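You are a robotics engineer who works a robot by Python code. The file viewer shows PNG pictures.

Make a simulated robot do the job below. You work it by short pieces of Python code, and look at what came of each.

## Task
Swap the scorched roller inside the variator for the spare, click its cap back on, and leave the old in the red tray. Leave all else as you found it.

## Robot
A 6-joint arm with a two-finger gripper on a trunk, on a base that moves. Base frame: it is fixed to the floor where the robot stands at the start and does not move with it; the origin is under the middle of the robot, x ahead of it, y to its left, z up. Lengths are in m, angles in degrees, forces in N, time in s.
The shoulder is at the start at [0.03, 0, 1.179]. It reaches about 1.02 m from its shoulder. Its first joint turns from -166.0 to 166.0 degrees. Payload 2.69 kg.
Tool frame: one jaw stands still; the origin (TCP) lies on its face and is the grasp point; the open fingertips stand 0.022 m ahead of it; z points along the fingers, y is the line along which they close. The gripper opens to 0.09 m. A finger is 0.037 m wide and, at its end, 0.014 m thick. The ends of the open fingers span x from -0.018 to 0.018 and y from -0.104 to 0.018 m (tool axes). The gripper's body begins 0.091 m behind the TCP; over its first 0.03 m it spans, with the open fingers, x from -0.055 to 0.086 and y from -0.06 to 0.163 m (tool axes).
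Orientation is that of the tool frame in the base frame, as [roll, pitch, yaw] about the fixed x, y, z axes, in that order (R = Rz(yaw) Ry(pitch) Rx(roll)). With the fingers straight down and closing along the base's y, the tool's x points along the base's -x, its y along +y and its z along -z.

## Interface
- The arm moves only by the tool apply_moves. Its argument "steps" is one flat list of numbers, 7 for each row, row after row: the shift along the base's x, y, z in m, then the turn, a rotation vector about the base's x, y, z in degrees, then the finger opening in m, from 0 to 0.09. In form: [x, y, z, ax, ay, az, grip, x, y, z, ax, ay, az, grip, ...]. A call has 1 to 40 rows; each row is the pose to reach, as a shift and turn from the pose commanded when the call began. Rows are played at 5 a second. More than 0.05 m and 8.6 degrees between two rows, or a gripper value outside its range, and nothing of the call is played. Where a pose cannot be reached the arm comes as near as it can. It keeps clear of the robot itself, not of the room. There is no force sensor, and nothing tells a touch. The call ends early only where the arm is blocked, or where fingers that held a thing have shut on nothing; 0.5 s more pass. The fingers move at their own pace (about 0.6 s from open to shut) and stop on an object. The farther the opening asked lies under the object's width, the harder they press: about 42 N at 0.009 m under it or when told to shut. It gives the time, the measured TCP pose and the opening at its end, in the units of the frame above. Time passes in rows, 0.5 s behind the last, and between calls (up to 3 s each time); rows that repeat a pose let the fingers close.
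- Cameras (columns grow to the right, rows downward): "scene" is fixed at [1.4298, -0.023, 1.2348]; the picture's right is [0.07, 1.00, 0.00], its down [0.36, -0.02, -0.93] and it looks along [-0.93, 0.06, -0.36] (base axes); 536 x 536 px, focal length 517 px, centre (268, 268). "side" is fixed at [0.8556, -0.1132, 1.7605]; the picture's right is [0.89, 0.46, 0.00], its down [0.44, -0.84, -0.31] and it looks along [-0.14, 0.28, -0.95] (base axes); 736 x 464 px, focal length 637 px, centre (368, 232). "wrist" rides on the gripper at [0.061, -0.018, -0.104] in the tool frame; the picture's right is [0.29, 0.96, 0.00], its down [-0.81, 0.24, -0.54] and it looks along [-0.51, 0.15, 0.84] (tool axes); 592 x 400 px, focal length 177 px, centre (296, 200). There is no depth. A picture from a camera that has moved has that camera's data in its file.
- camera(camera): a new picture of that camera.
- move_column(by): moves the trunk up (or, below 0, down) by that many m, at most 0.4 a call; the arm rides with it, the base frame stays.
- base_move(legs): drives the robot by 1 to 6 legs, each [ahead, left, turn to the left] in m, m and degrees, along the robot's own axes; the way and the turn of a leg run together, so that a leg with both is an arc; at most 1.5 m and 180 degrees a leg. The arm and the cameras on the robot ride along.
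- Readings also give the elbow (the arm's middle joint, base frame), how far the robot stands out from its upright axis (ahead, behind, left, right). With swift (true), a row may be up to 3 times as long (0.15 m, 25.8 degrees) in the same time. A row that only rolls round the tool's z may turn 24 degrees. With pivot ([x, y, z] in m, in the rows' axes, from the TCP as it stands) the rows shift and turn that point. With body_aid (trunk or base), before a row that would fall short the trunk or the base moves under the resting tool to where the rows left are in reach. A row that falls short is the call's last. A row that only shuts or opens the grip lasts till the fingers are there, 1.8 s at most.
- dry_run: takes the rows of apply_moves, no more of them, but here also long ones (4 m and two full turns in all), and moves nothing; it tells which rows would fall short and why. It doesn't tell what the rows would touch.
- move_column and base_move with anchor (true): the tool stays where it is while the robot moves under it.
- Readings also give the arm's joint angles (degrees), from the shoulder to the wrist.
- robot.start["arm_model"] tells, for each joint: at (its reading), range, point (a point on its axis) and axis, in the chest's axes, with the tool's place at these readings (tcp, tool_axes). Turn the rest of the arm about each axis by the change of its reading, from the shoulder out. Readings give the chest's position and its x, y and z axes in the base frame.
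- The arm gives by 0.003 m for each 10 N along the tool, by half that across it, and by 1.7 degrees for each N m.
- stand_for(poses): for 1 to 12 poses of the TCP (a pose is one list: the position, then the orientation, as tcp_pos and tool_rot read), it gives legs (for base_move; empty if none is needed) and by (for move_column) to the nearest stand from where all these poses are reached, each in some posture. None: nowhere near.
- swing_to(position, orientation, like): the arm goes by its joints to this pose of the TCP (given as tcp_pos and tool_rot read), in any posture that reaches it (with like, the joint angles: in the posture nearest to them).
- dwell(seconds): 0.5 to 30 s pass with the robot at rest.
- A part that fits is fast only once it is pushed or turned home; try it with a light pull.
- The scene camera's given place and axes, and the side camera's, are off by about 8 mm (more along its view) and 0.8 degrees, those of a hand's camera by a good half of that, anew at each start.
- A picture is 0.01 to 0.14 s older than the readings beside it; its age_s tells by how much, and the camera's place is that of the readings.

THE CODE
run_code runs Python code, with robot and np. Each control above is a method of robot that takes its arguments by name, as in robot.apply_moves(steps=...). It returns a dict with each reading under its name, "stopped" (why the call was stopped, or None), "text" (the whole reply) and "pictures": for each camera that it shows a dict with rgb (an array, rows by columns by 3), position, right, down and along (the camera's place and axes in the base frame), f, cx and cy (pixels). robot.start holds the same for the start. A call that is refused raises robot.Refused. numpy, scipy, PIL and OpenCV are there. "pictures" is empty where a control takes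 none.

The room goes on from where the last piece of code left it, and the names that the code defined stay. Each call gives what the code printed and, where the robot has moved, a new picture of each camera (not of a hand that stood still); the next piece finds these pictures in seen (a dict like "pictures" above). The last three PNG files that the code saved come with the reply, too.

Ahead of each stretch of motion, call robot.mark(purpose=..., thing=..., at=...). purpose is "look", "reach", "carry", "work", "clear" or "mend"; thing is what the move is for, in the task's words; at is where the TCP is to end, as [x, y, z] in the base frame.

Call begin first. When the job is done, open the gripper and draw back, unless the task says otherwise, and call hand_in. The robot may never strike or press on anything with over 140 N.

Request:
begin()

```text
The code runs in /workdir/runs/start0.
clock: 0.0
tcp_pos: [0.5056, -0.3446, 1.0163]
tool_rot: [179.9, -0.1, 180.0]
width: 0.0897
joint angles: [36.0, 37.6, 0.0, 94.2, 0.0, 48.1, -36.0]
elbow: [0.2554, -0.1662, 1.4784]
trunk travel left (down, up): [-0.248, 0.292]
robot x, y, heading: [0.0015, 0.0017, 0.0]
stands out: [0.579, 0.27, 0.27, 0.453]
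chest position: [0.0036, -0.0018, 1.1782]
chest axes: [[1.0, 0.0, -0.0029], [0.0, 1.0, 0.0018], [0.0029, -0.0018, 1.0]]
at 0 s; pictures: scene, wrist, side
```

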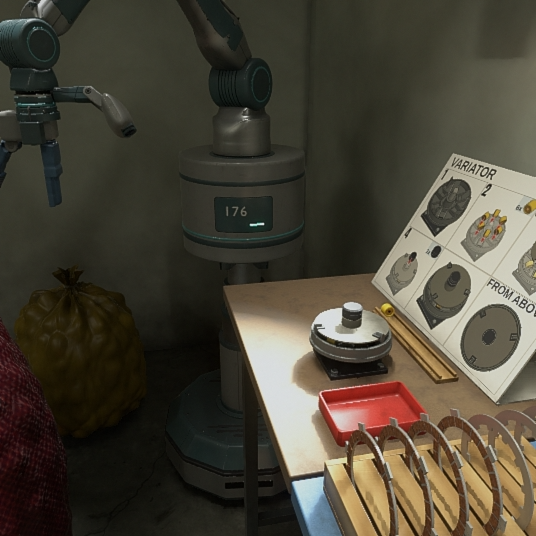

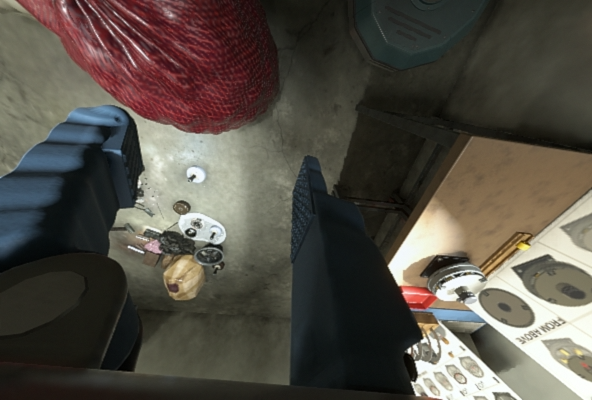

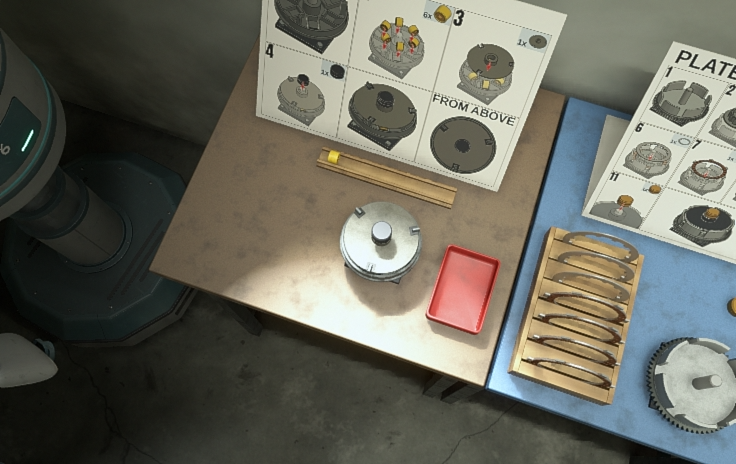

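```python
from PIL import Image
import cv2, os
print(os.getcwd())
print({k:v for k,v in robot.start.items() if k not in('pictures',)})
P=robot.start['pictures']
for k,p in P.items():
    print(k,{a:b for a,b in p.items() if a!='rgb'})
def crop(p,box,s,name):
    im=Image.fromarray(np.asarray(p['rgb']).astype(np.uint8)).crop(box)
    im=im.resize((int(im.width*s),int(im.height*s)),Image.LANCZOS); im.save(name)
crop(P['side'],(245,0,575,200),4,'a.png')
crop(P['side'],(300,135,520,345),5,'b.png')
crop(P['scene'],(290,140,536,450),4,'c.png')
```

```text
/workdir/runs/start0
{'stopped': None, 'text': 'clock: 0.0\ntcp_pos: [0.5056, -0.3446, 1.0163]\ntool_rot: [179.9, -0.1, 180.0]\nwidth: 0.0897\njoint angles: [36.0, 37.6, 0.0, 94.2, 0.0, 48.1, -36.0]\nelbow: [0.2554, -0.1662, 1.4784]\ntrunk travel left (down, up): [-0.248, 0.292]\nrobot x, y, heading: [0.0015, 0.0017, 0.0]\nstands out: [0.579, 0.27, 0.27, 0.453]\nchest position: [0.0036, -0.0018, 1.1782]\nchest axes: [[1.0, 0.0, -0.0029], [0.0, 1.0, 0.0018], [0.0029, -0.0018, 1.0]]', 'clock': 0.0, 'tcp_pos': [0.5056, -0.3446, 1.0163], 'tool_rot': [179.9, -0.1, 180.0], 'width': 0.0897, 'joint angles': [36.0, 37.6, 0.0, 94.2, 0.0, 48.1, -36.0], 'elbow': [0.2554, -0.1662, 1.4784], 'trunk travel left (down, up)': [-0.248, 0.292], 'robot x, y, heading': [0.0015, 0.0017, 0.0], 'stands out': [0.579, 0.27, 0.27, 0.453], 'chest position': [0.0036, -0.0018, 1.1782], 'chest axes': [[1.0, 0.0, -0.0029], [0.0, 1.0, 0.0018], [0.0029, -0.0018, 1.0]], 'arm_model': {'at': [35.98, 37.61, 0.0, 94.17, 0.03, 48.1, -35.99], 'range': [[-164.0, 164.0], [-84.0, 118.0], [0.0, 0.0], [2.0, 147.0], [-164.0, 164.0], [-115.0, 115.0], [-172.0, 172.0]], 'point': [[0.0271, 0.0018, -0.1724], [0.0266, 0.0021, 0.0007], [0.0864, -0.0413, 0.0974], [0.2514, -0.1611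, 0.2989], [0.3452, -0.2292, 0.2489], [0.4993, -0.341, 0.0799], [0.4996, -0.3412, 0.0099]], 'axis': [[0.0029, -0.0018, -1.0], [0.5874, 0.8093, 0.0002], [0.0, 0.0, 0.0], [0.5874, 0.8093, 0.0002], [0.6054, -0.4393, -0.6638], [0.5877, 0.8091, 0.0006], [0.0047, -0.0027, -1.0]], 'slides': [False, False, False, False, False, False, False], 'tcp': [0.5004, -0.3417, -0.1581], 'tool_axes': [[-1.0, 0.0, -0.0047], [0.0, 1.0, -0.0027], [0.0047, -0.0027, -1.0]]}}
scene {'position': array([ 1.4298, -0.023 ,  1.2348]), 'right': array([0.0685, 0.9977, 0.    ]), 'down': array([ 0.3624, -0.0249, -0.9317]), 'along': array([-0.9295,  0.0638, -0.3633]), 'f': 517.1, 'cx': 268.0, 'cy': 268.0, 'age_s': 0.059}
wrist {'position': array([ 0.4455, -0.3628,  1.1195]), 'right': array([-0.2879,  0.9577,  0.0021]), 'down': array([0.8096, 0.2422, 0.5347]), 'along': array([ 0.5116,  0.1556, -0.845 ]), 'f': 177.4, 'cx': 296.0, 'cy': 200.0, 'age_s': 0.025}
side {'position': array([ 0.8556, -0.1132,  1.7605]), 'right': array([0.8863, 0.4632, 0.    ]), 'down': array([ 0.4399, -0.8417, -0.313 ]), 'along': array([-0.145 ,  0.2774, -0.9498]), 'f': 637.4, 'cx': 368.0, 'cy': 232.0, 'age_s': 0.071}
at 0 s; pictures: a.png, b.png, c.png
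```

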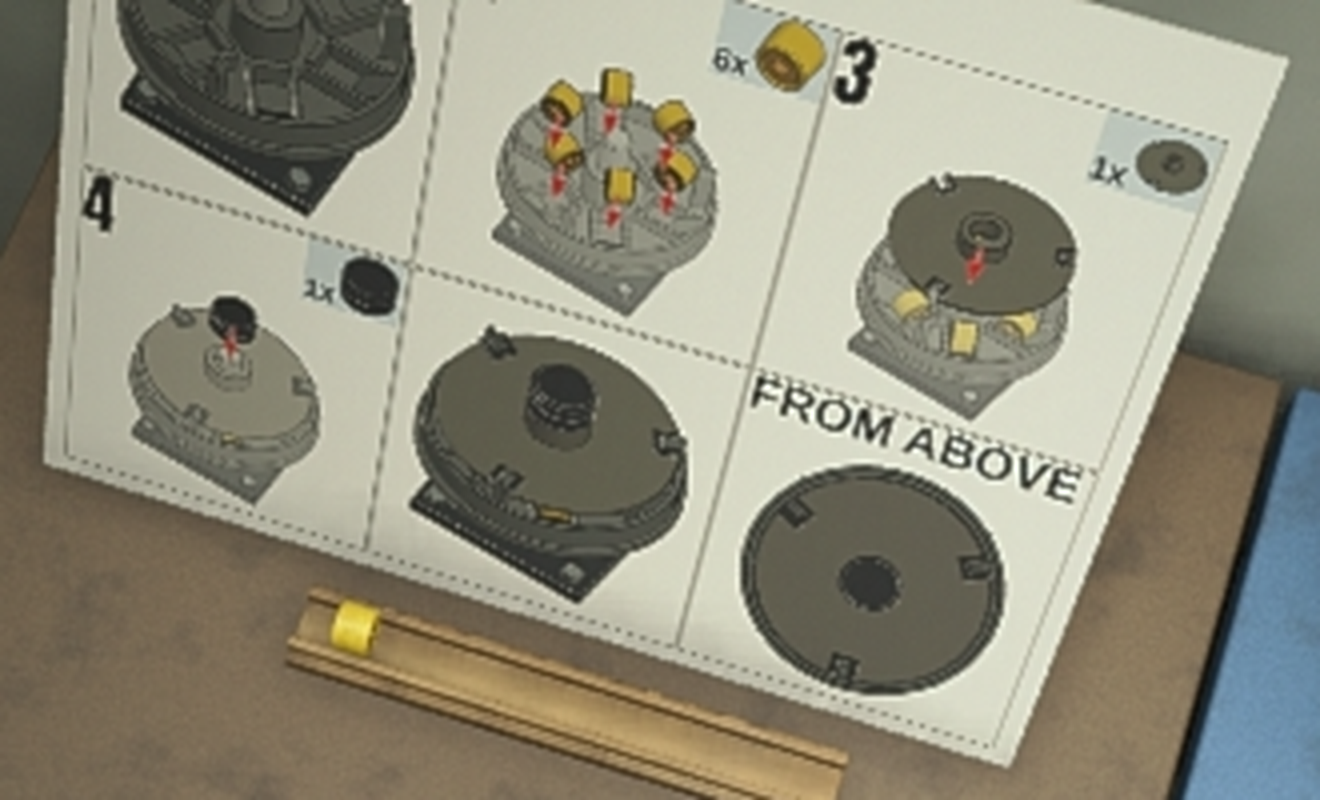

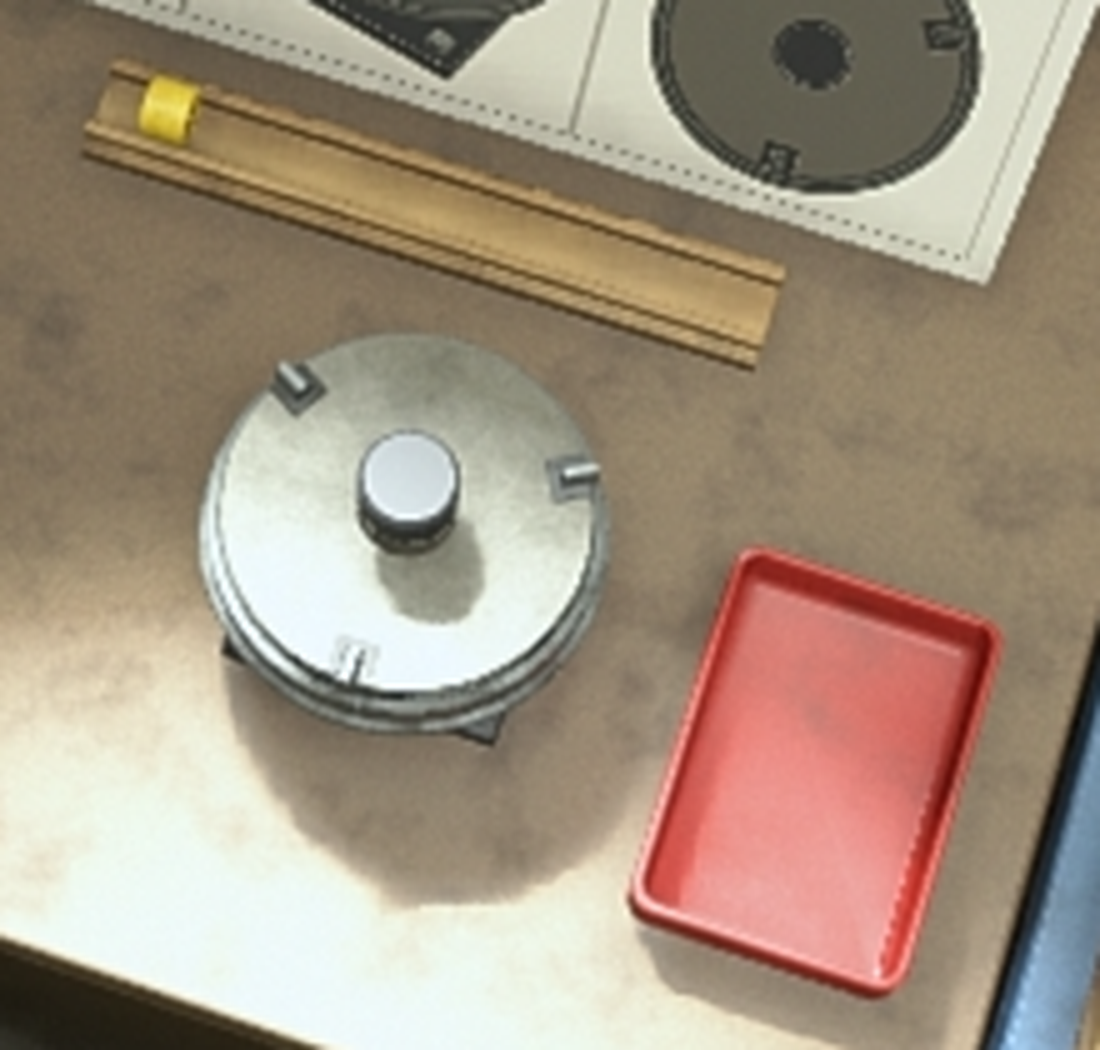

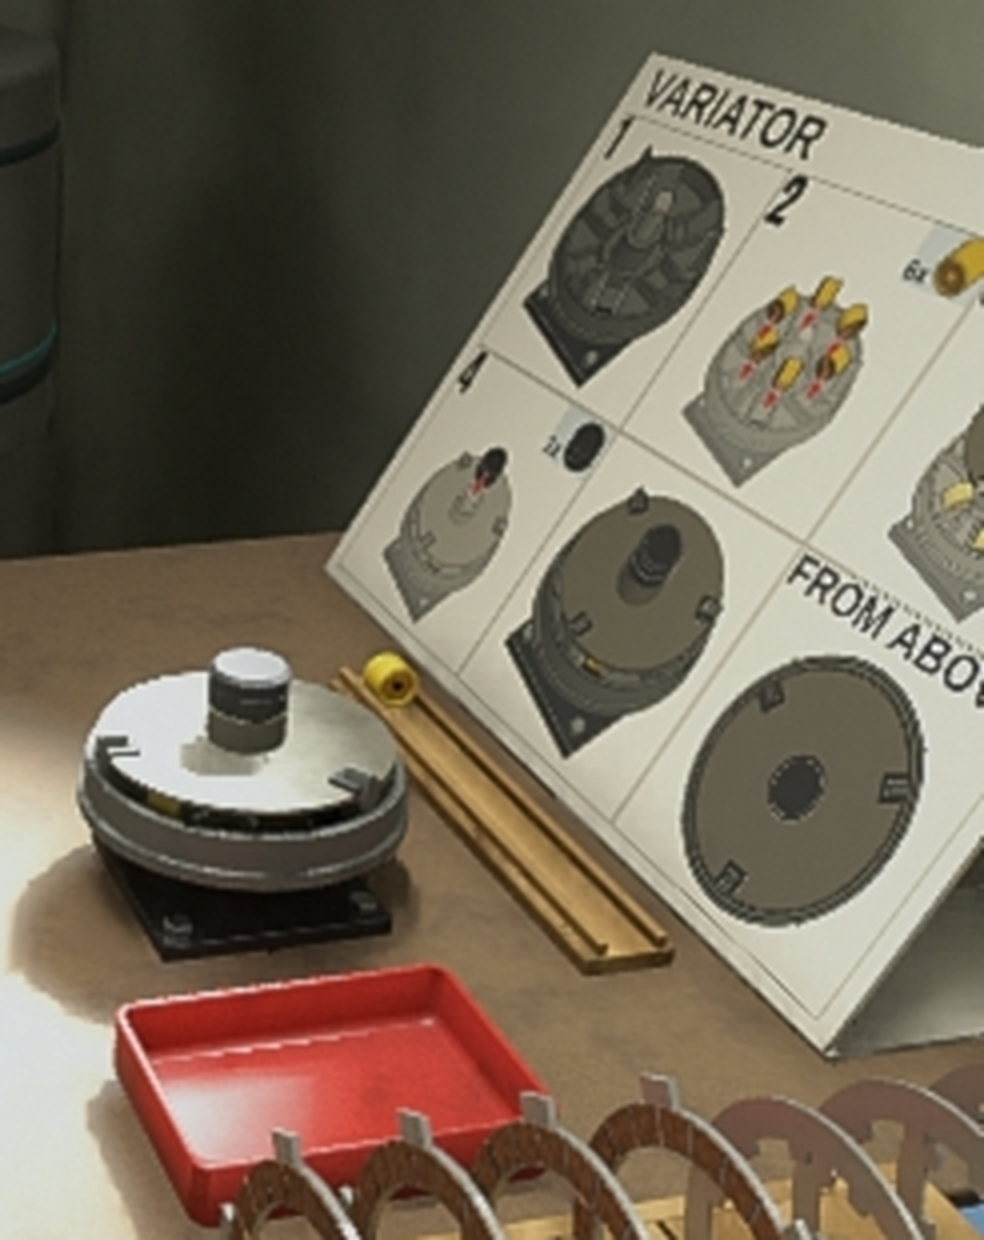

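```python
def grid(p,box,s,name,step=10,marks=None,gamma=None):
    a=np.asarray(p['rgb']).astype(np.uint8)
    if gamma: a=(255*(a/255.)**gamma).astype(np.uint8)
    im=Image.fromarray(a).crop(box)
    im=np.array(im.resize((int(im.width*s),int(im.height*s)),Image.BICUBIC)).copy()
    x0,y0,x1,y1=box
    # coordinates: continuous, pixel i spans [i,i+1]
    for x in range((x0//step+1)*step,x1,step):
        X=int((x-x0)*s); cv2.line(im,(X,0),(X,8),(0,255,255),1); cv2.putText(im,str(x),(X-12,20),cv2.FONT_HERSHEY_SIMPLEX,0.4,(0,255,255),1)
        for y in range((y0//step+1)*step,y1,step):
            Y=int((y-y0)*s); cv2.circle(im,(X,Y),1,(0,255,255),-1)
    for y in range((y0//step+1)*step,y1,step):
        Y=int((y-y0)*s); cv2.line(im,(0,Y),(8,Y),(0,255,255),1); cv2.putText(im,str(y),(10,Y+4),cv2.FONT_HERSHEY_SIMPLEX,0.4,(0,255,255),1)
    if marks is not None:
        for m in marks:
            col=(255,0,255) if len(m)<3 else m[2]
            cv2.circle(im,(int(round((m[0]-x0)*s)),int(round((m[1]-y0)*s))),1,col,-1)
    Image.fromarray(im).save(name)
def ray(p,u,v):
    d=np.array(p['along'])+np.array(p['right'])*(u-p['cx'])/p['f']+np.array(p['down'])*(v-p['cy'])/p['f']
    return np.array(p['position']),d/np.linalg.norm(d)
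def proj(p,X):
    d=np.asarray(X,float)-np.array(p['position'])
    z=d@np.array(p['along'])
    return np.stack([p['cx']+p['f']*(d@np.array(p['right']))/z,p['cy']+p['f']*(d@np.array(p['down']))/z],-1)
def tri(*obs):
    A=np.zeros((3,3));b=np.zeros(3);R=[]
    for p,u,v in obs:
        o,d=ray(p,u,v);M=np.eye(3)-np.outer(d,d);A+=M;b+=M@o;R.append((o,M))
    X=np.linalg.solve(A,b)
    return X,[float(np.linalg.norm(M@(X-o))) for o,M in R]
def onz(p,u,v,z):
    o,d=ray(p,u,v);return o+d*(z-o[2])/d[2]
np.set_printoptions(precision=4,suppress=True)
grid(P['scene'],(300,290,410,390),10,'a.png')
grid(P['side'],(330,190,435,295),10,'b.png')
grid(P['wrist'],(390,220,550,330),7,'c.png')
```

```text
at 0 s; pictures: a.png, b.png, c.png
```

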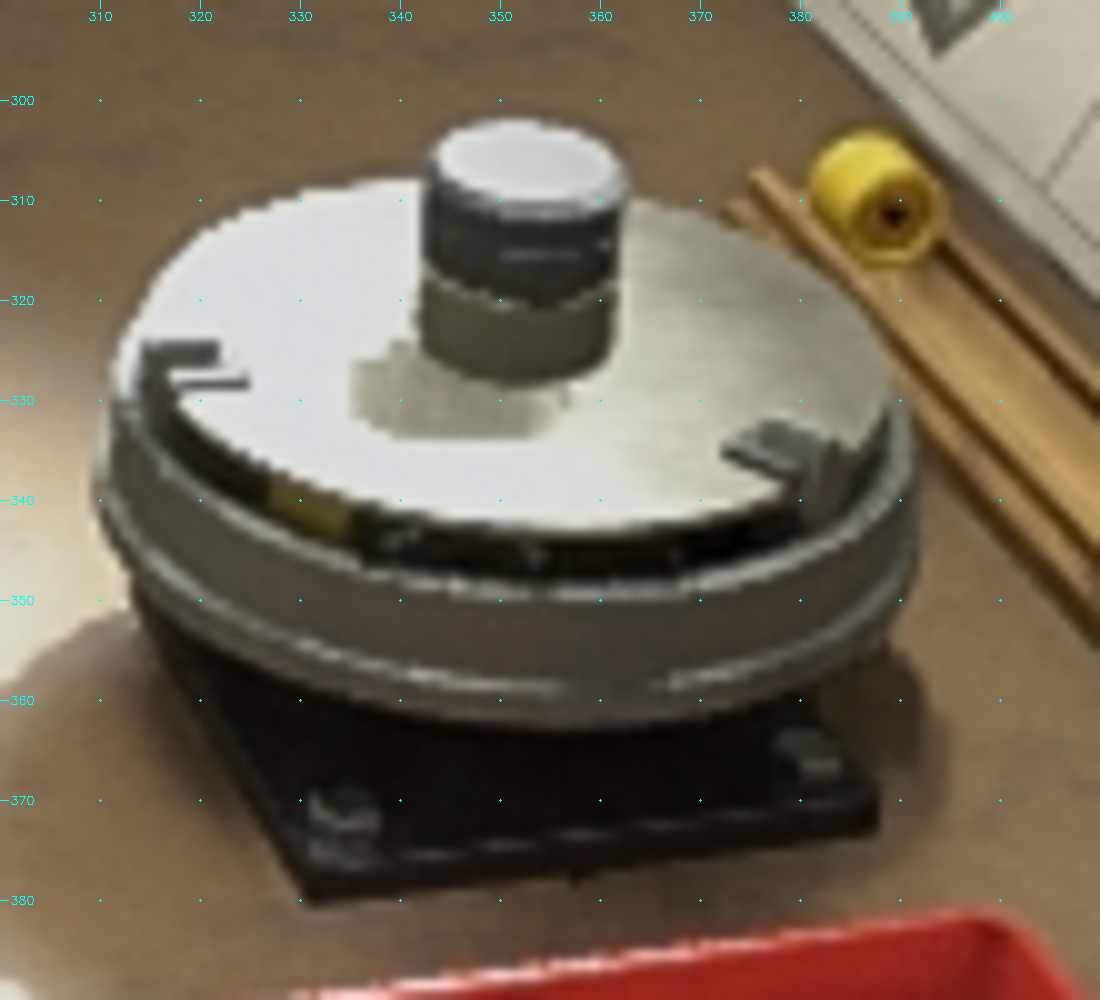

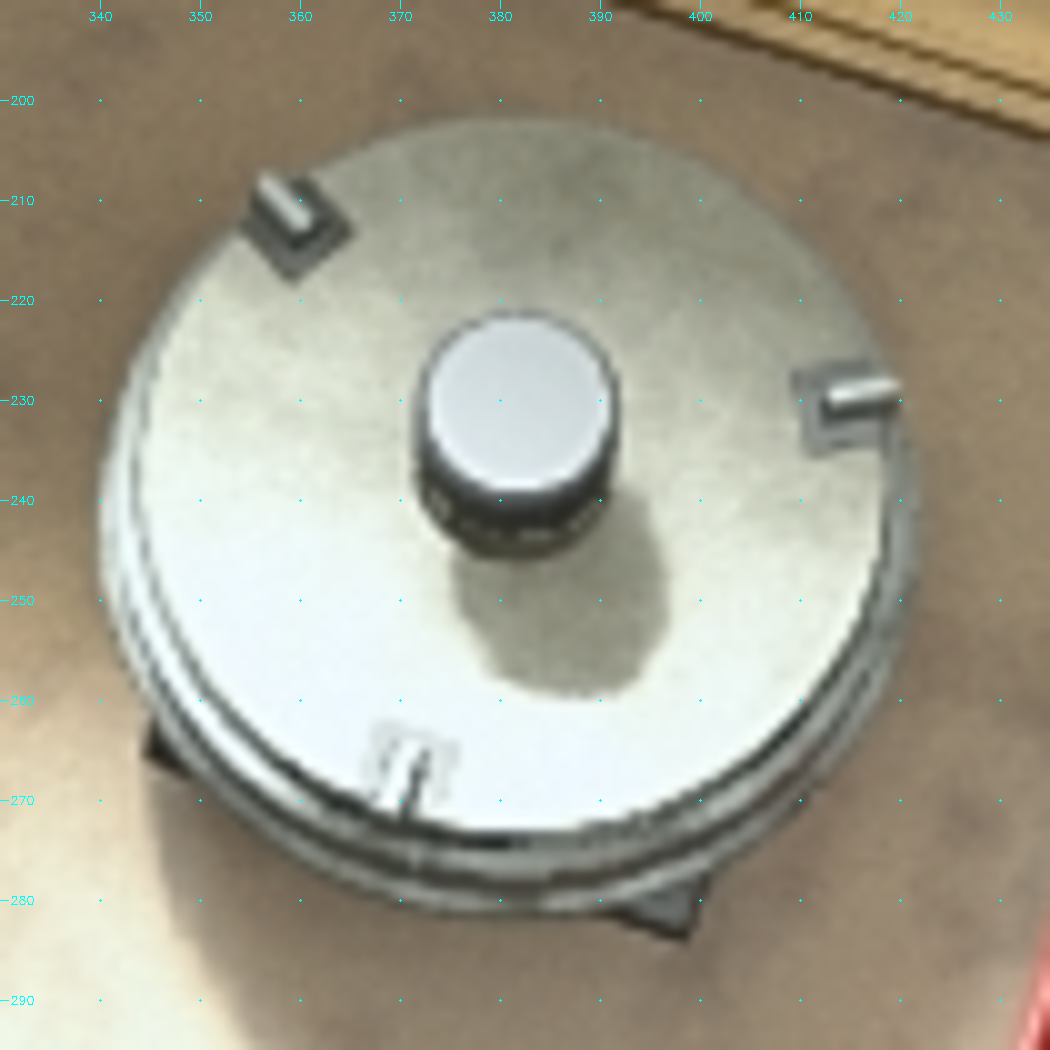

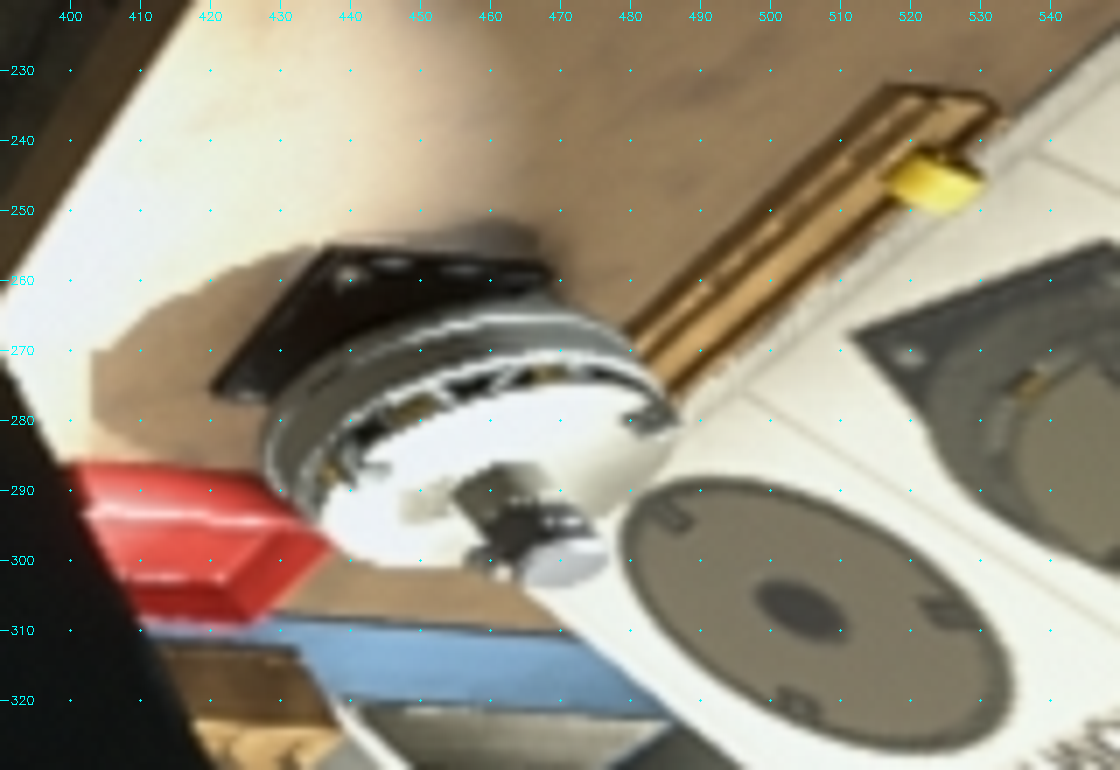

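```python
S,D,W=P['scene'],P['side'],P['wrist']
print('cap top',tri((S,352.3,306),(D,381.8,230.3)),tri((S,352.3,306),(D,381.8,230.3),(W,470.5,300.3)))
print('base corner',tri((S,331,380.5),(D,398.6,284)),tri((S,331,380.5),(D,398.6,284),(W,420,275)))
grid(S,(305,295,475,455),6,'a.png')
grid(D,(305,135,510,345),5,'b.png')
grid(D,(310,140,360,180),20,'c.png',step=5)
```

```text
cap top (array([0.7406, 0.1499, 0.9009]), [0.0007026914285136773, 0.0007026914285136722]) (array([0.7353, 0.1522, 0.8953]), [0.0029169264697803668, 0.004561657570676254, 0.003678278346118157])
base corner (array([0.7904, 0.1133, 0.8051]), [0.00026832543812270454, 0.0002683254381227142]) (array([0.7862, 0.1153, 0.8006]), [0.0015528855367098345, 0.004063356659796946, 0.0035085370414477683])
at 0 s; pictures: a.png, b.png, c.png
```

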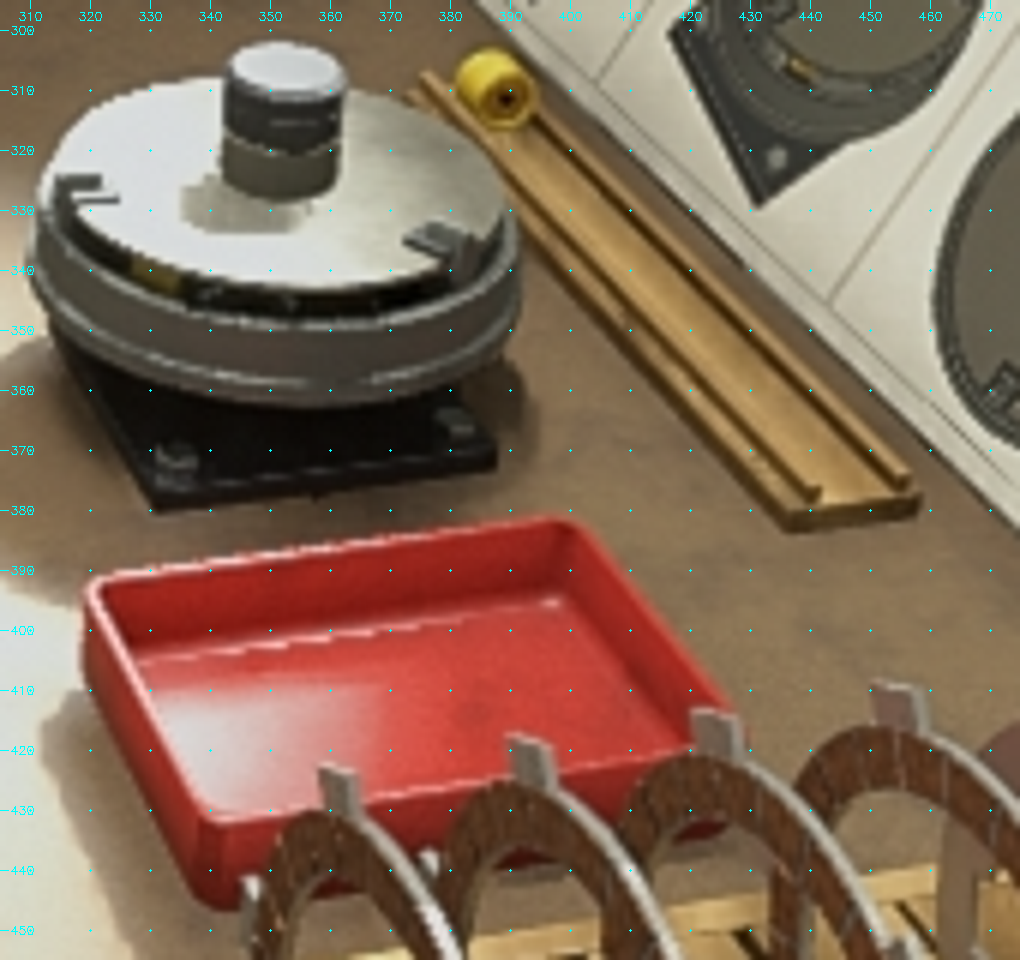

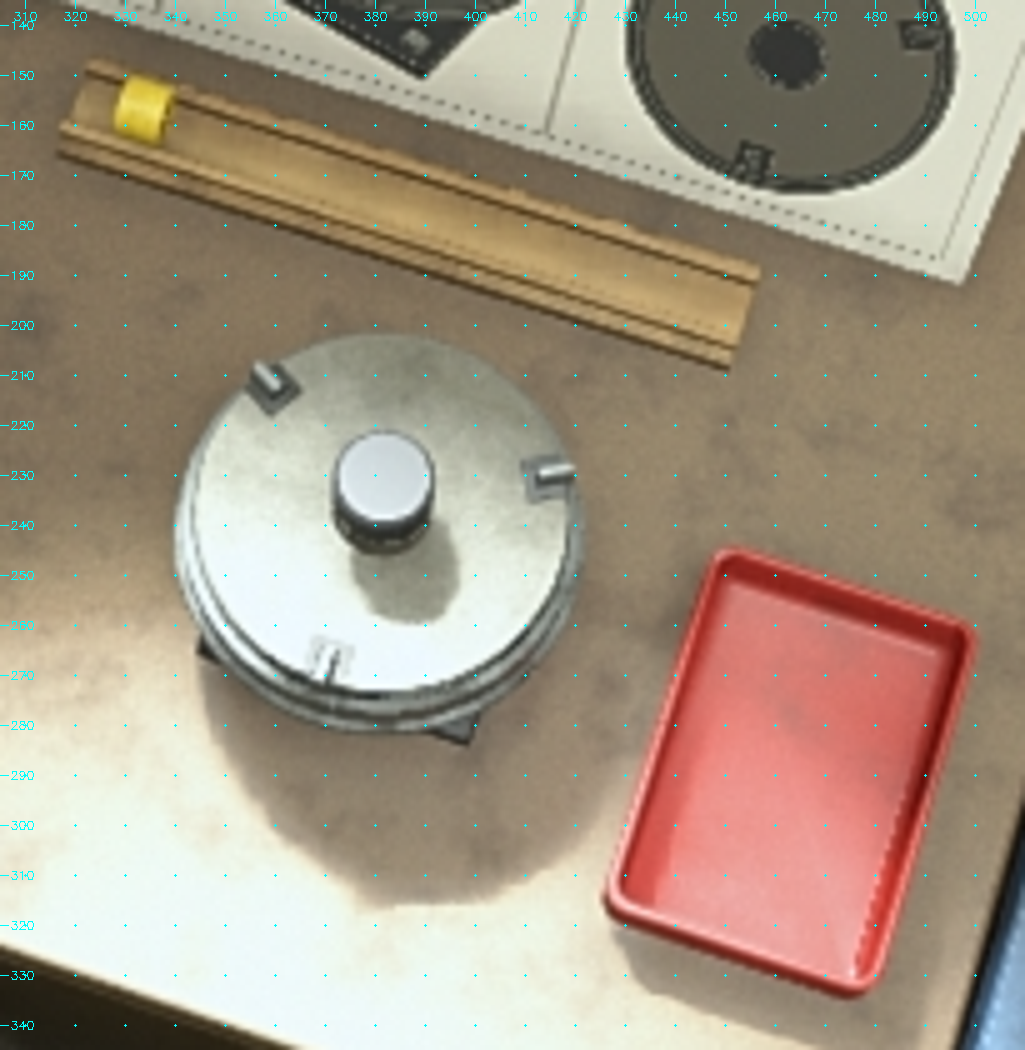

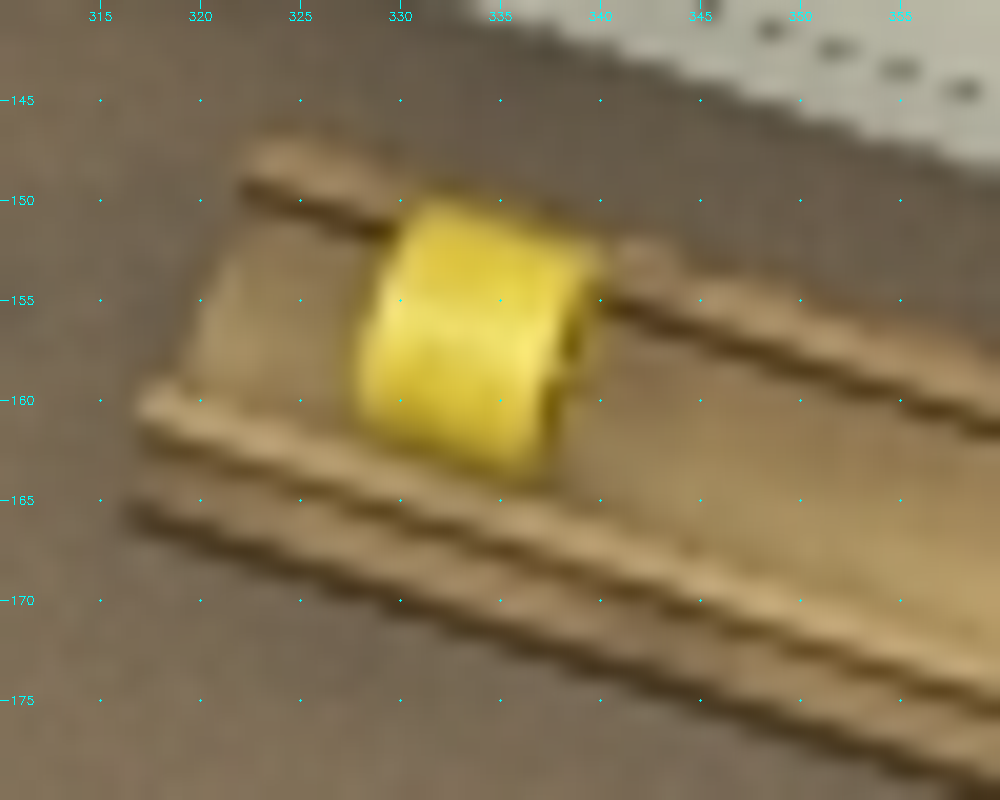

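```python
def T(n,*o):
    X,e=tri(*o);print(n,X,np.round(e,4));return X
T('spare',(S,387.7,309.8),(D,333.8,157))
T('spare3',(S,387.7,309.8),(D,333.8,157),(W,523.5,245.7))
T('rail near end -y bottom',(S,436.5,383.7),(D,450.7,209.2))
T('rail near end +y top',(S,458.5,377.3),(D,457.3,188.5))
T('tray c1',(S,320,392),(D,426.5,316))
T('tray c2',(S,399,381.5),(D,449.7,245))
T('tray c3',(S,340.5,431),(D,479,333))
T('table corner',(S,223,286),(D,150,269))
T('board bl',(S,371.5,282.5),(D,256,116))
T('board br',(S,497.5,404),(D,497,191.5))
T('fin1 top',(S,318,324.3),(D,370.3,268))
T('fin2 top',(S,380.5,333.5),(D,416.3,229))
zt=0.803
for n,uv in dict(c=(150,269),e=(486,386),f=(566,97),g=(256,45),h=(256,116),i=(497,191)).items(): print(n,onz(D,*uv,zt))
print(onz(S,453,153,1.0),onz(S,453,153,1.05),onz(S,453,153,1.1))
print(onz(D,566.5,14.5,1.05),onz(D,566.5,14.5,1.1))
print('cap dia',20.5/637.4*np.dot(np.array([0.7406, 0.1499, 0.9009])-D['position'],D['along']))
print('plate dia',74.5/637.4*np.dot(np.array([0.7406, 0.1499, 0.87])-D['position'],D['along']))
print('roller',13/637.4*np.dot(np.array([0.62, 0.25, 0.82])-D['position'],D['along']),9.6/637.4*np.dot(np.array([0.62, 0.25, 0.82])-D['position'],D['along']))
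grid(S,(0,10,150,220),5,'a.png',gamma=0.6)
grid(W,(0,0,592,400),2,'b.png',step=50,gamma=0.7)
```

```text
spare [0.6055 0.2484 0.8256] [0.0015 0.0015]
spare3 [0.5987 0.2515 0.8201] [0.0025 0.0054 0.004 ]
rail near end -y bottom [0.8093 0.263  0.8049] [0.0019 0.0019]
rail near end +y top [0.8039 0.2975 0.8107] [0.0017 0.0017]
tray c1 [0.8503 0.0851 0.8277] [0.0016 0.0016]
tray c2 [0.8338 0.1991 0.8282] [0.0006 0.0006]
tray c3 [0.9295 0.0977 0.8267] [0.0009 0.0009]
table corner [ 0.4414 -0.0465  0.8112] [0.0021 0.0021]
board bl [0.4519 0.259  0.8138] [0.0018 0.0018]
board br [0.863  0.3264 0.8051] [0.0031 0.0031]
fin1 top [0.7487 0.0984 0.8765] [0.0001 0.0001]
fin2 top [0.7811 0.1833 0.8751] [0.001 0.001]
c [ 0.4376 -0.0438  0.803 ]
e [0.9727 0.036  0.803 ]
f [0.8959 0.5366 0.803 ]
g [0.3759 0.3811 0.803 ]
h [0.4472 0.2613 0.803 ]
i [0.8619 0.3248 0.803 ]
[-0.0527  0.6182  1.    ] [0.263  0.4817 1.05  ] [0.5787 0.3451 1.1   ]
[0.8395 0.4843 1.05  ] [0.8406 0.4422 1.1   ]
cap dia 0.029142130389080634
plate dia 0.10933708829620332
roller 0.020970517006589272 0.015485920251019768
at 0 s; pictures: a.png, b.png
```

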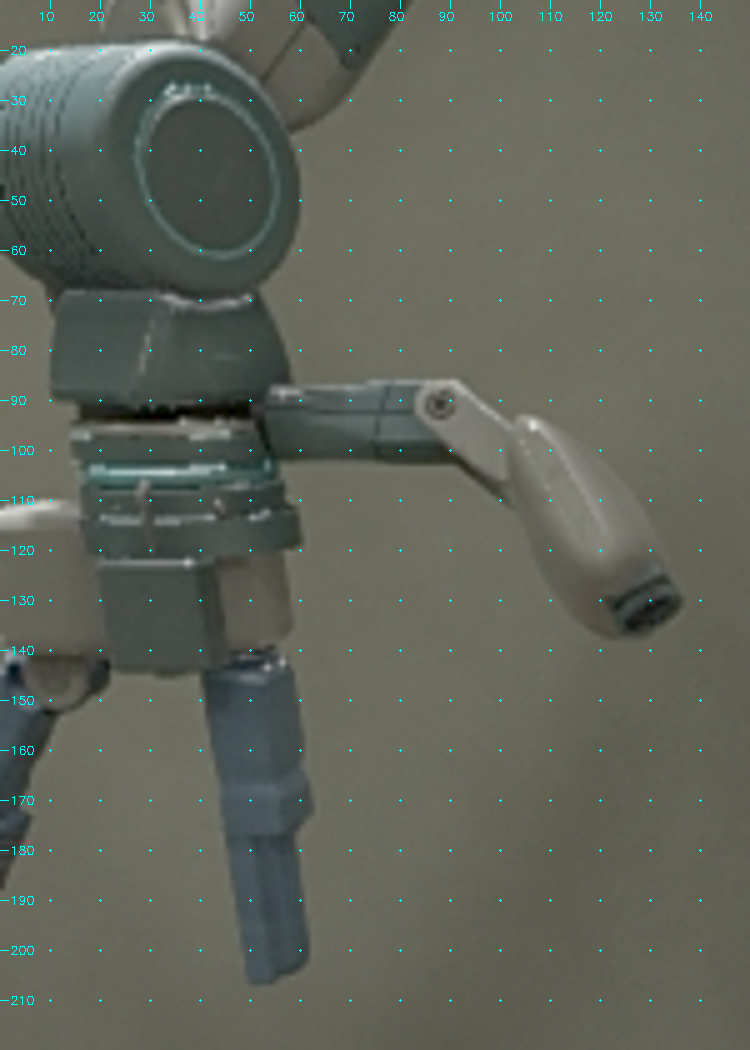

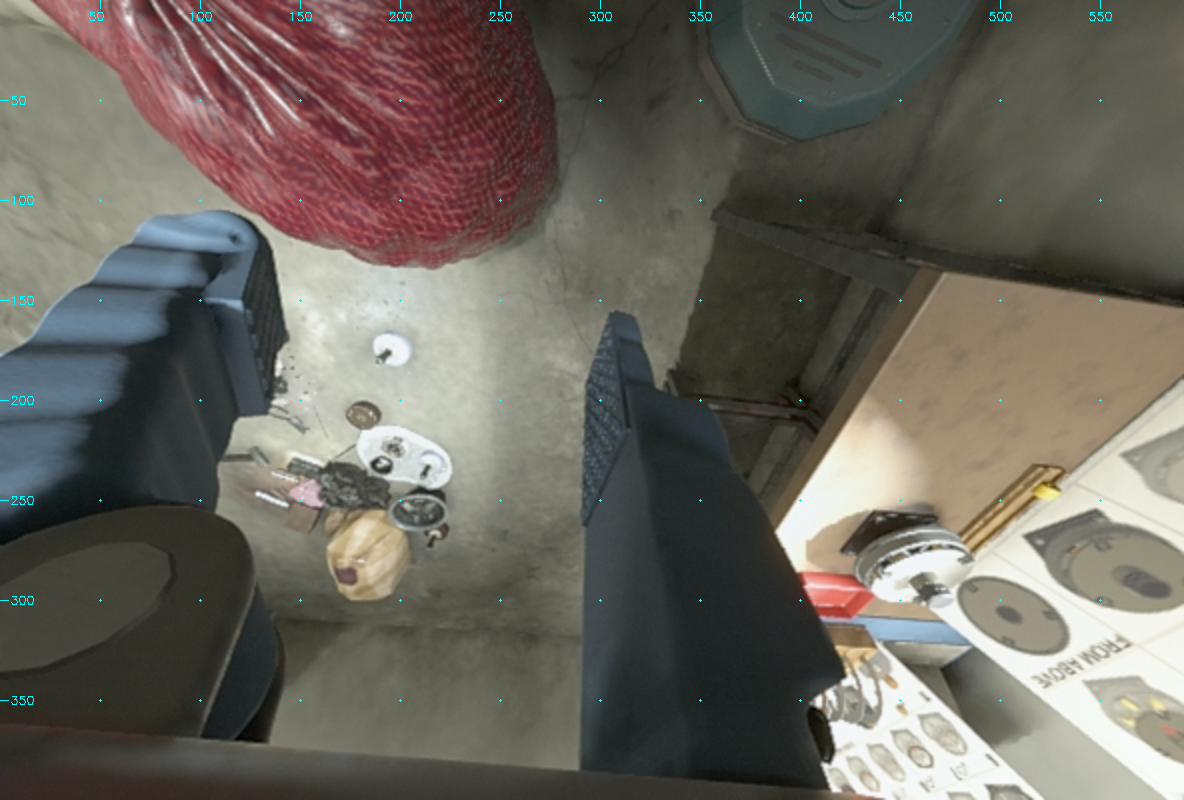

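```python
from scipy.spatial.transform import Rotation as Ro, Slerp
def Rof(r): return Ro.from_euler('xyz',r,degrees=True)
def Rdown(yaw): return Ro.from_euler('z',yaw,degrees=True)*Rof([180,0,180])
cmd=dict(p=np.array(robot.start['tcp_pos']),R=Rof(robot.start['tool_rot']),g=0.09)
LOG=[dict(name='start',r=robot.start,pics=P)]
def plan(pts,R=None,g=None,v=0.18,rad=0.03,rspan=(0,1),gspan=(0,1),nmin=2,w=32):
    pts=[cmd['p'].copy()]+[np.array(p,float) for p in pts]
    # polyline with rounded corners
    path=[pts[0]]
    for i in range(1,len(pts)-1):
        a,b,c=pts[i-1],pts[i],pts[i+1]
        la,lc=np.linalg.norm(a-b),np.linalg.norm(c-b)
        rr=rad[i-1] if hasattr(rad,'__len__') else rad
        ra=min(rr,la*(0.5 if i>1 else 1));rc=min(rr,lc*(0.5 if i<len(pts)-2 else 1))
        p0=b+(a-b)/la*ra;p2=b+(c-b)/lc*rc
        for t in np.linspace(0,1,20): path.append((1-t)**2*p0+2*t*(1-t)*b+t*t*p2)
    path.append(pts[-1]);path=np.array(path)
    s=np.r_[0,np.cumsum(np.linalg.norm(np.diff(path,axis=0),axis=1))];L=s[-1]
    R=cmd['R'] if R is None else R; g=cmd['g'] if g is None else g
    rv=(R*cmd['R'].inv()).as_rotvec(degrees=True);ang=np.linalg.norm(rv)
    n=max(nmin,int(np.ceil(L*1.5/v*5)),int(np.ceil(ang*1.2/w*5)))
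    while True:
        t=np.arange(1,n+1)/n;u=3*t*t-2*t**3
        X=np.stack([np.interp(u*L,s,path[:,k]) for k in range(3)],1)-cmd['p'] if L>1e-9 else np.zeros((n,3))
        ur=np.clip((u-rspan[0])/(rspan[1]-rspan[0]),0,1);ug=np.clip((u-gspan[0])/(gspan[1]-gspan[0]),0,1)
        rows=np.c_[X,ur[:,None]*rv,cmd['g']+(g-cmd['g'])*ug]
        d=np.diff(np.r_[np.zeros((1,7)),rows],axis=0)
        if np.linalg.norm(d[:,:3],axis=1).max()<0.048 and np.linalg.norm(d[:,3:6],axis=1).max()<8.3: break
        n+=1
    return rows,pts[-1],R,g
def show(r):
    print('stopped',r['stopped'],'| tcp',r['tcp_pos'],'rot',r['tool_rot'],'w',r['width'],'| cmd',cmd['p'],'err mm',np.round((np.array(r['tcp_pos'])-cmd['p'])*1000,1),'rot err',np.round((Rof(r['tool_rot'])*cmd['R'].inv()).as_rotvec(degrees=True),2),'| q',r['joint angles'])
def play(name,rows,p,R,g):
    r=robot.apply_moves(steps=[float(x) for x in np.asarray(rows).ravel()])
    cmd.update(p=np.array(p,float),R=R,g=g);show(r)
    if r['stopped']: print(r['text'])
    pics=dict(r['pictures'])
    for c in('scene','side','wrist'):
        if c not in pics: pics[c]=robot.camera(camera=c)['pictures'][c]
    LOG.append(dict(name=name,r=r,pics=pics,cmd=dict(cmd)));return r
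def go(name,pts,**k): return play(name,*plan(pts,**k))
def grip(name,g): return play(name,[[0,0,0,0,0,0,g]],cmd['p'],cmd['R'],g)
R9=Rdown(9);ey=R9.apply([0,1,0]);ex=R9.apply([1,0,0])
C0=np.array([0.737,0.151,0])
tgt=C0+ey*0.018+[0,0,0.975]
rows,*_=plan([[0.70,0.09,1.016],tgt],R=R9,g=0.05,v=0.23,rad=0.08)
print(len(rows),robot.dry_run(steps=[float(x) for x in rows.ravel()])['text'])
robot.mark(purpose='reach',thing='variator cap',at=[float(x) for x in tgt])
r=go('hover cap',[[0.70,0.09,1.016],tgt],R=R9,g=0.05,v=0.23,rad=0.08)
print(r['text'],r['pictures'].keys())
```

```text
19 every row is in reach
stopped None | tcp [0.7348, 0.1685, 0.976] rot [-179.6, -0.1, -170.9] w 0.0501 | cmd [0.7342 0.1688 0.975 ] err mm [ 0.6 -0.3  1. ] rot err [-0.41  0.04  0.1 ] | q [-13.6, 59.0, 0.0, 58.3, -0.3, 62.6, 4.7]
clock: 5.0
tcp_pos: [0.7348, 0.1685, 0.976]
tool_rot: [-179.6, -0.1, -170.9]
width: 0.0501
joint angles: [-13.6, 59.0, 0.0, 58.3, -0.3, 62.6, 4.7]
elbow: [0.3862, 0.0873, 1.3531]
joints allow a turn about the tool's z of: [160.0, -170.0]
trunk travel left (down, up): [-0.248, 0.292]
robot x, y, heading: [0.0015, 0.0017, 0.0]
stands out: [0.786, 0.27, 0.345, 0.27]
chest position: [0.0049, 0.0005, 1.1788]
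chest axes: [[1.0, 0.0, -0.004], [0.0, 1.0, -0.0009], [0.004, 0.0009, 1.0]] dict_keys([])
at 5 s; pictures: scene, wrist, side
```

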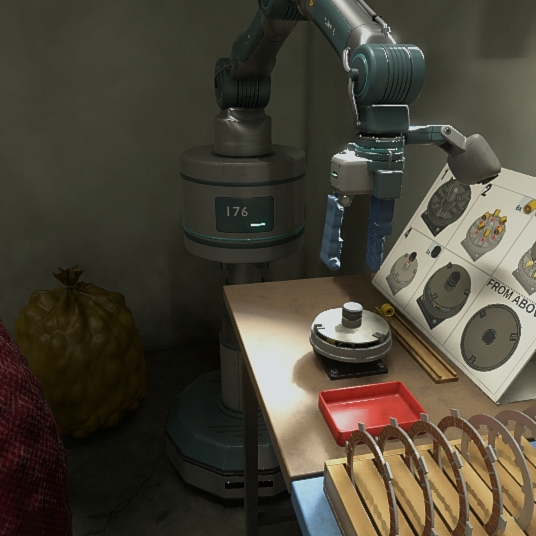

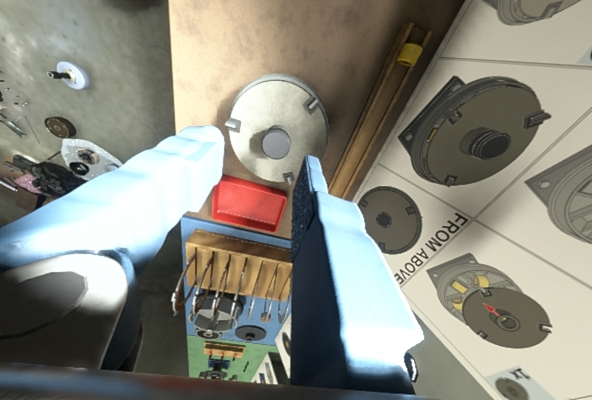

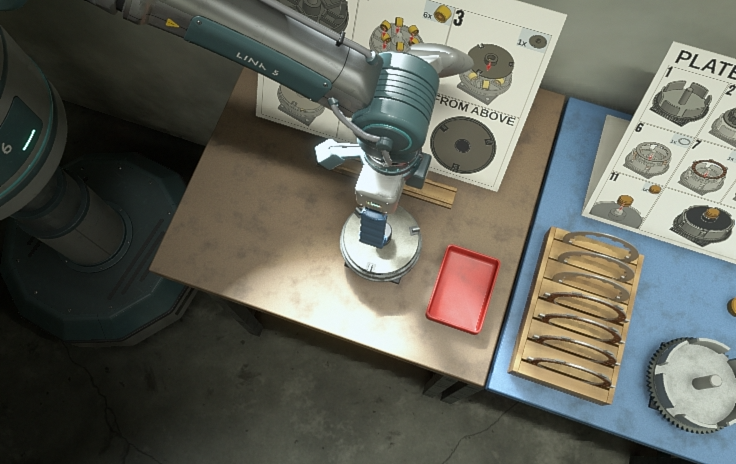

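```python
L1=LOG[-1]['pics']
grid(L1['scene'],(305,180,415,335),7,'a.png',gamma=0.8)
grid(L1['wrist'],(170,60,350,270),5,'b.png')
grid(L1['side'],(310,130,440,290),7,'c.png')
for k,p in L1.items(): print(k,{a:b for a,b in p.items() if a!='rgb'})
def toolpt(r,x): return np.array(r['tcp_pos'])+Rof(r['tool_rot']).apply(x)
for x in ([0,0,0.022],[0.018,0,0.022],[-0.018,0,0.022],[0,-0.05,0.022],[0,0,0]):
    X=toolpt(r,x);print(x,[proj(L1[c],X) for c in('scene','wrist','side')],proj(S,toolpt(robot.start,x)))
```

```text
scene {'position': array([ 1.4298, -0.023 ,  1.2348]), 'right': array([0.0685, 0.9977, 0.    ]), 'down': array([ 0.3624, -0.0249, -0.9317]), 'along': array([-0.9295,  0.0638, -0.3633]), 'f': 517.1, 'cx': 268.0, 'cy': 268.0, 'age_s': 0.084}
side {'position': array([ 0.8556, -0.1132,  1.7605]), 'right': array([0.8863, 0.4632, 0.    ]), 'down': array([ 0.4399, -0.8417, -0.313 ]), 'along': array([-0.145 ,  0.2774, -0.9498]), 'f': 637.4, 'cx': 368.0, 'cy': 232.0, 'age_s': 0.096}
wrist {'position': array([0.6754, 0.1427, 1.0801]), 'right': array([-0.4365,  0.8997, -0.0046]), 'down': array([0.7594, 0.3712, 0.5343]), 'along': array([ 0.4824,  0.2296, -0.8453]), 'f': 177.4, 'cx': 296.0, 'cy': 200.0, 'age_s': 0.017}
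[0, 0, 0.022] [array([365.4659, 271.3897]), array([293.1444, 183.9623]), array([385.261 , 204.1216])] [ 53.4771 210.5548]
[0.018, 0, 0.022] [array([360.7147, 267.0571]), array([299.9347, 163.2811]), array([372.623, 200.168])] [ 56.6056 207.9793]
[-0.018, 0, 0.022] [array([370.4257, 275.9124]), array([287.1898, 202.0982]), array([397.9507, 208.0914])] [ 50.2335 213.2251]
[0, -0.05, 0.022] [array([333.2434, 274.0384]), array([229.2741, 166.8754]), array([373.6285, 237.4504])] [ 24.7888 211.1014]
[0, 0, 0] [array([366.6106, 257.3366]), array([292.7624, 198.6463]), array([385.7537, 198.1139])] [ 51.5801 198.5135]
at 5 s; pictures: a.png, b.png, c.png
```

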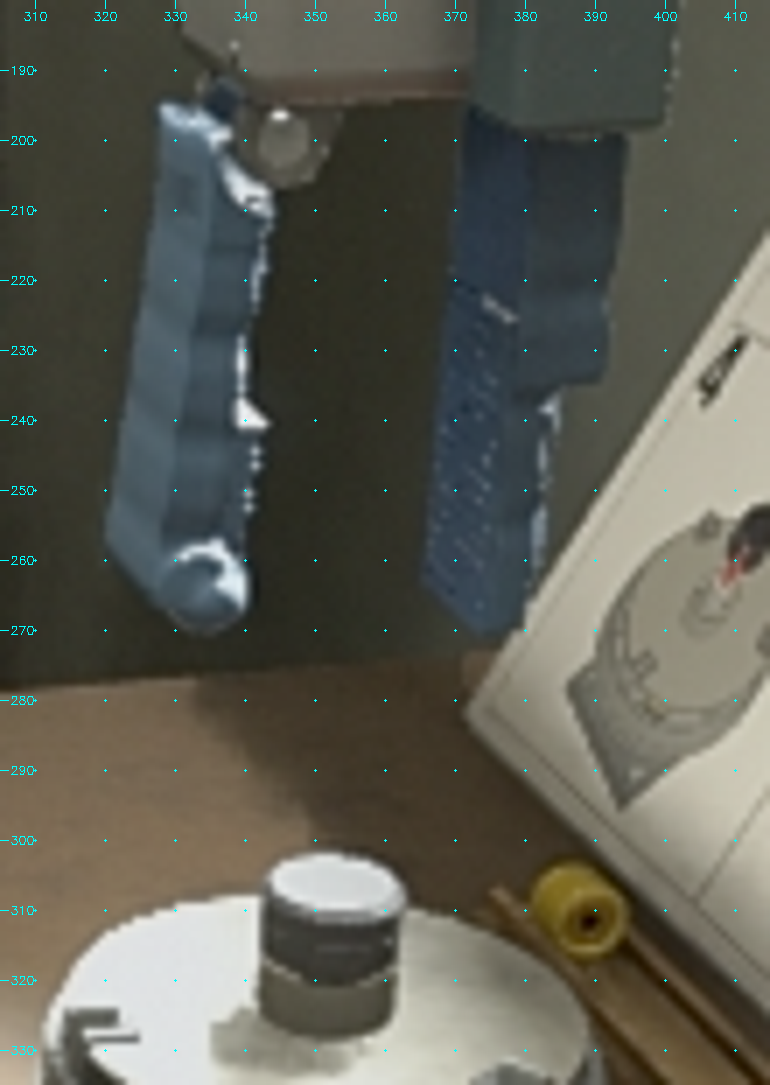

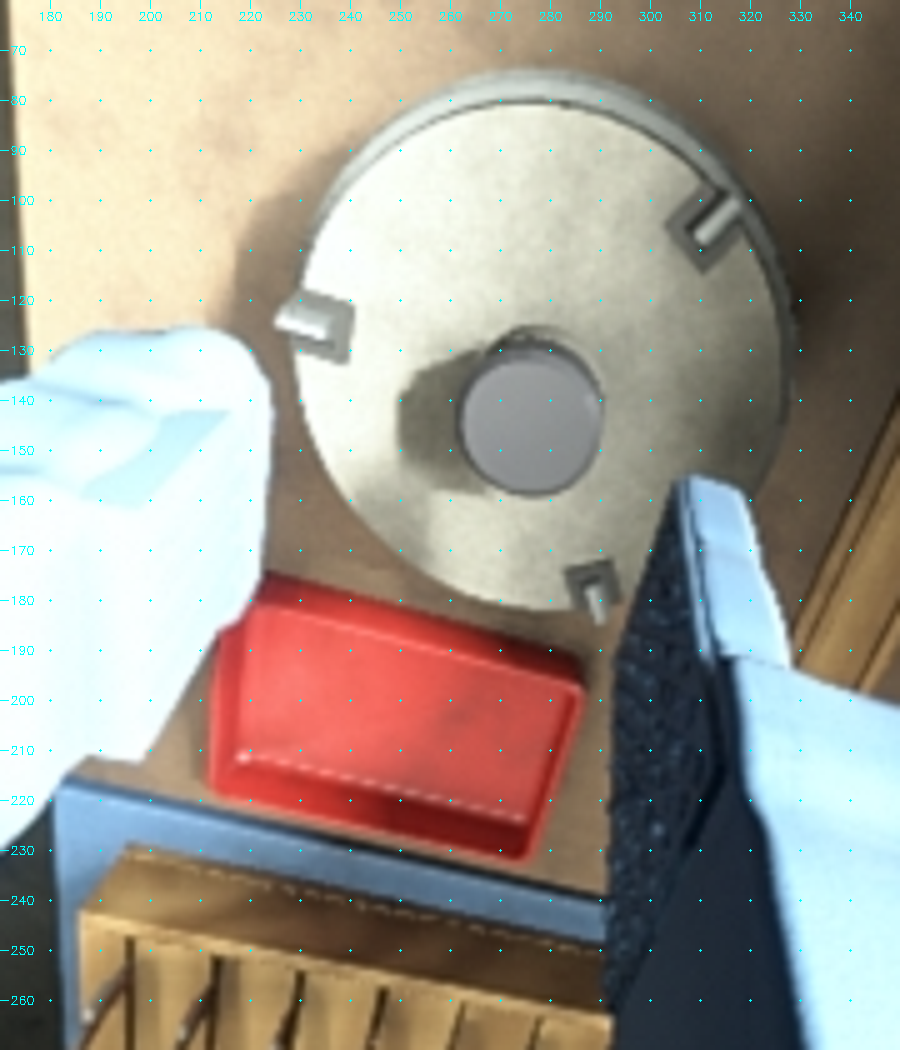

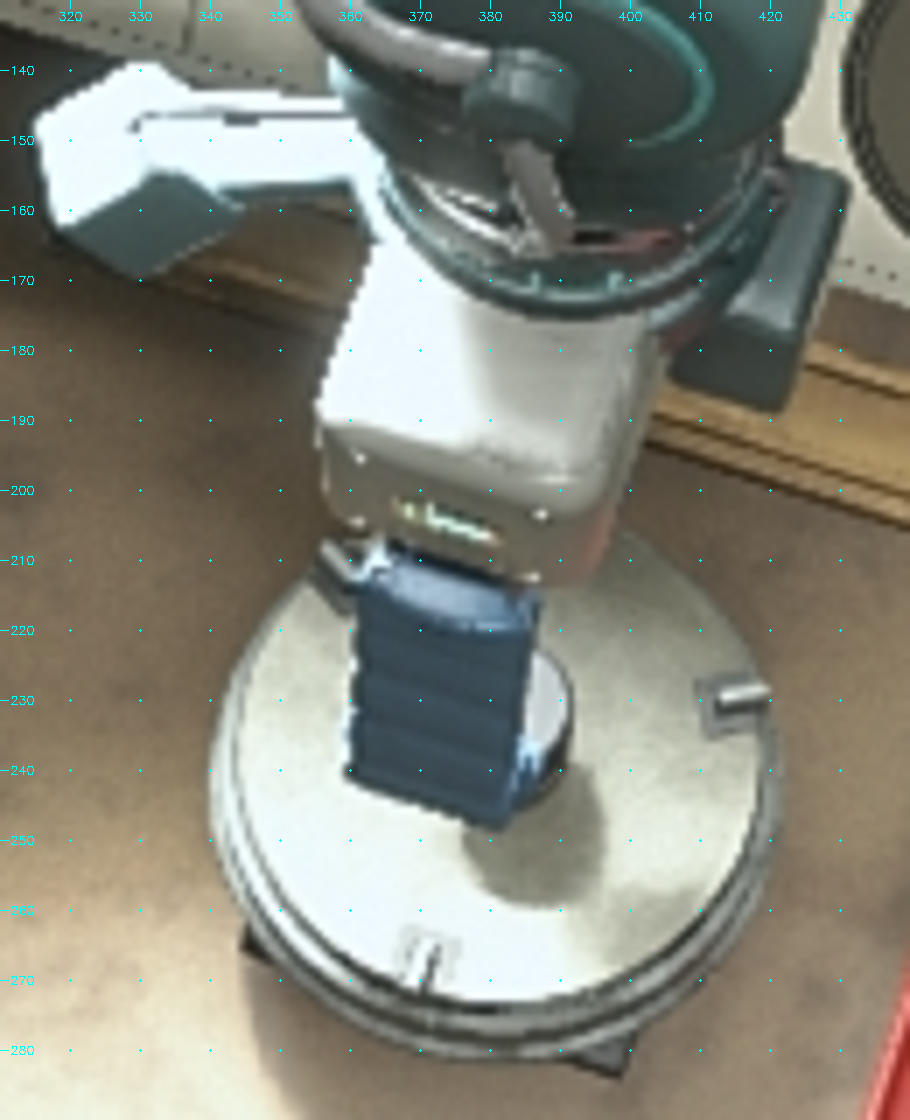

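```python
grid(W,(275,145,340,270),9,'a.png',gamma=0.55,step=5*2)
grid(L1['scene'],(315,210,400,280),13,'b.png',gamma=0.6,step=5)
grid(L1['wrist'],(320,0,592,400),3,'c.png',step=20)
```

```text
at 5 s; pictures: a.png, b.png, c.png
```

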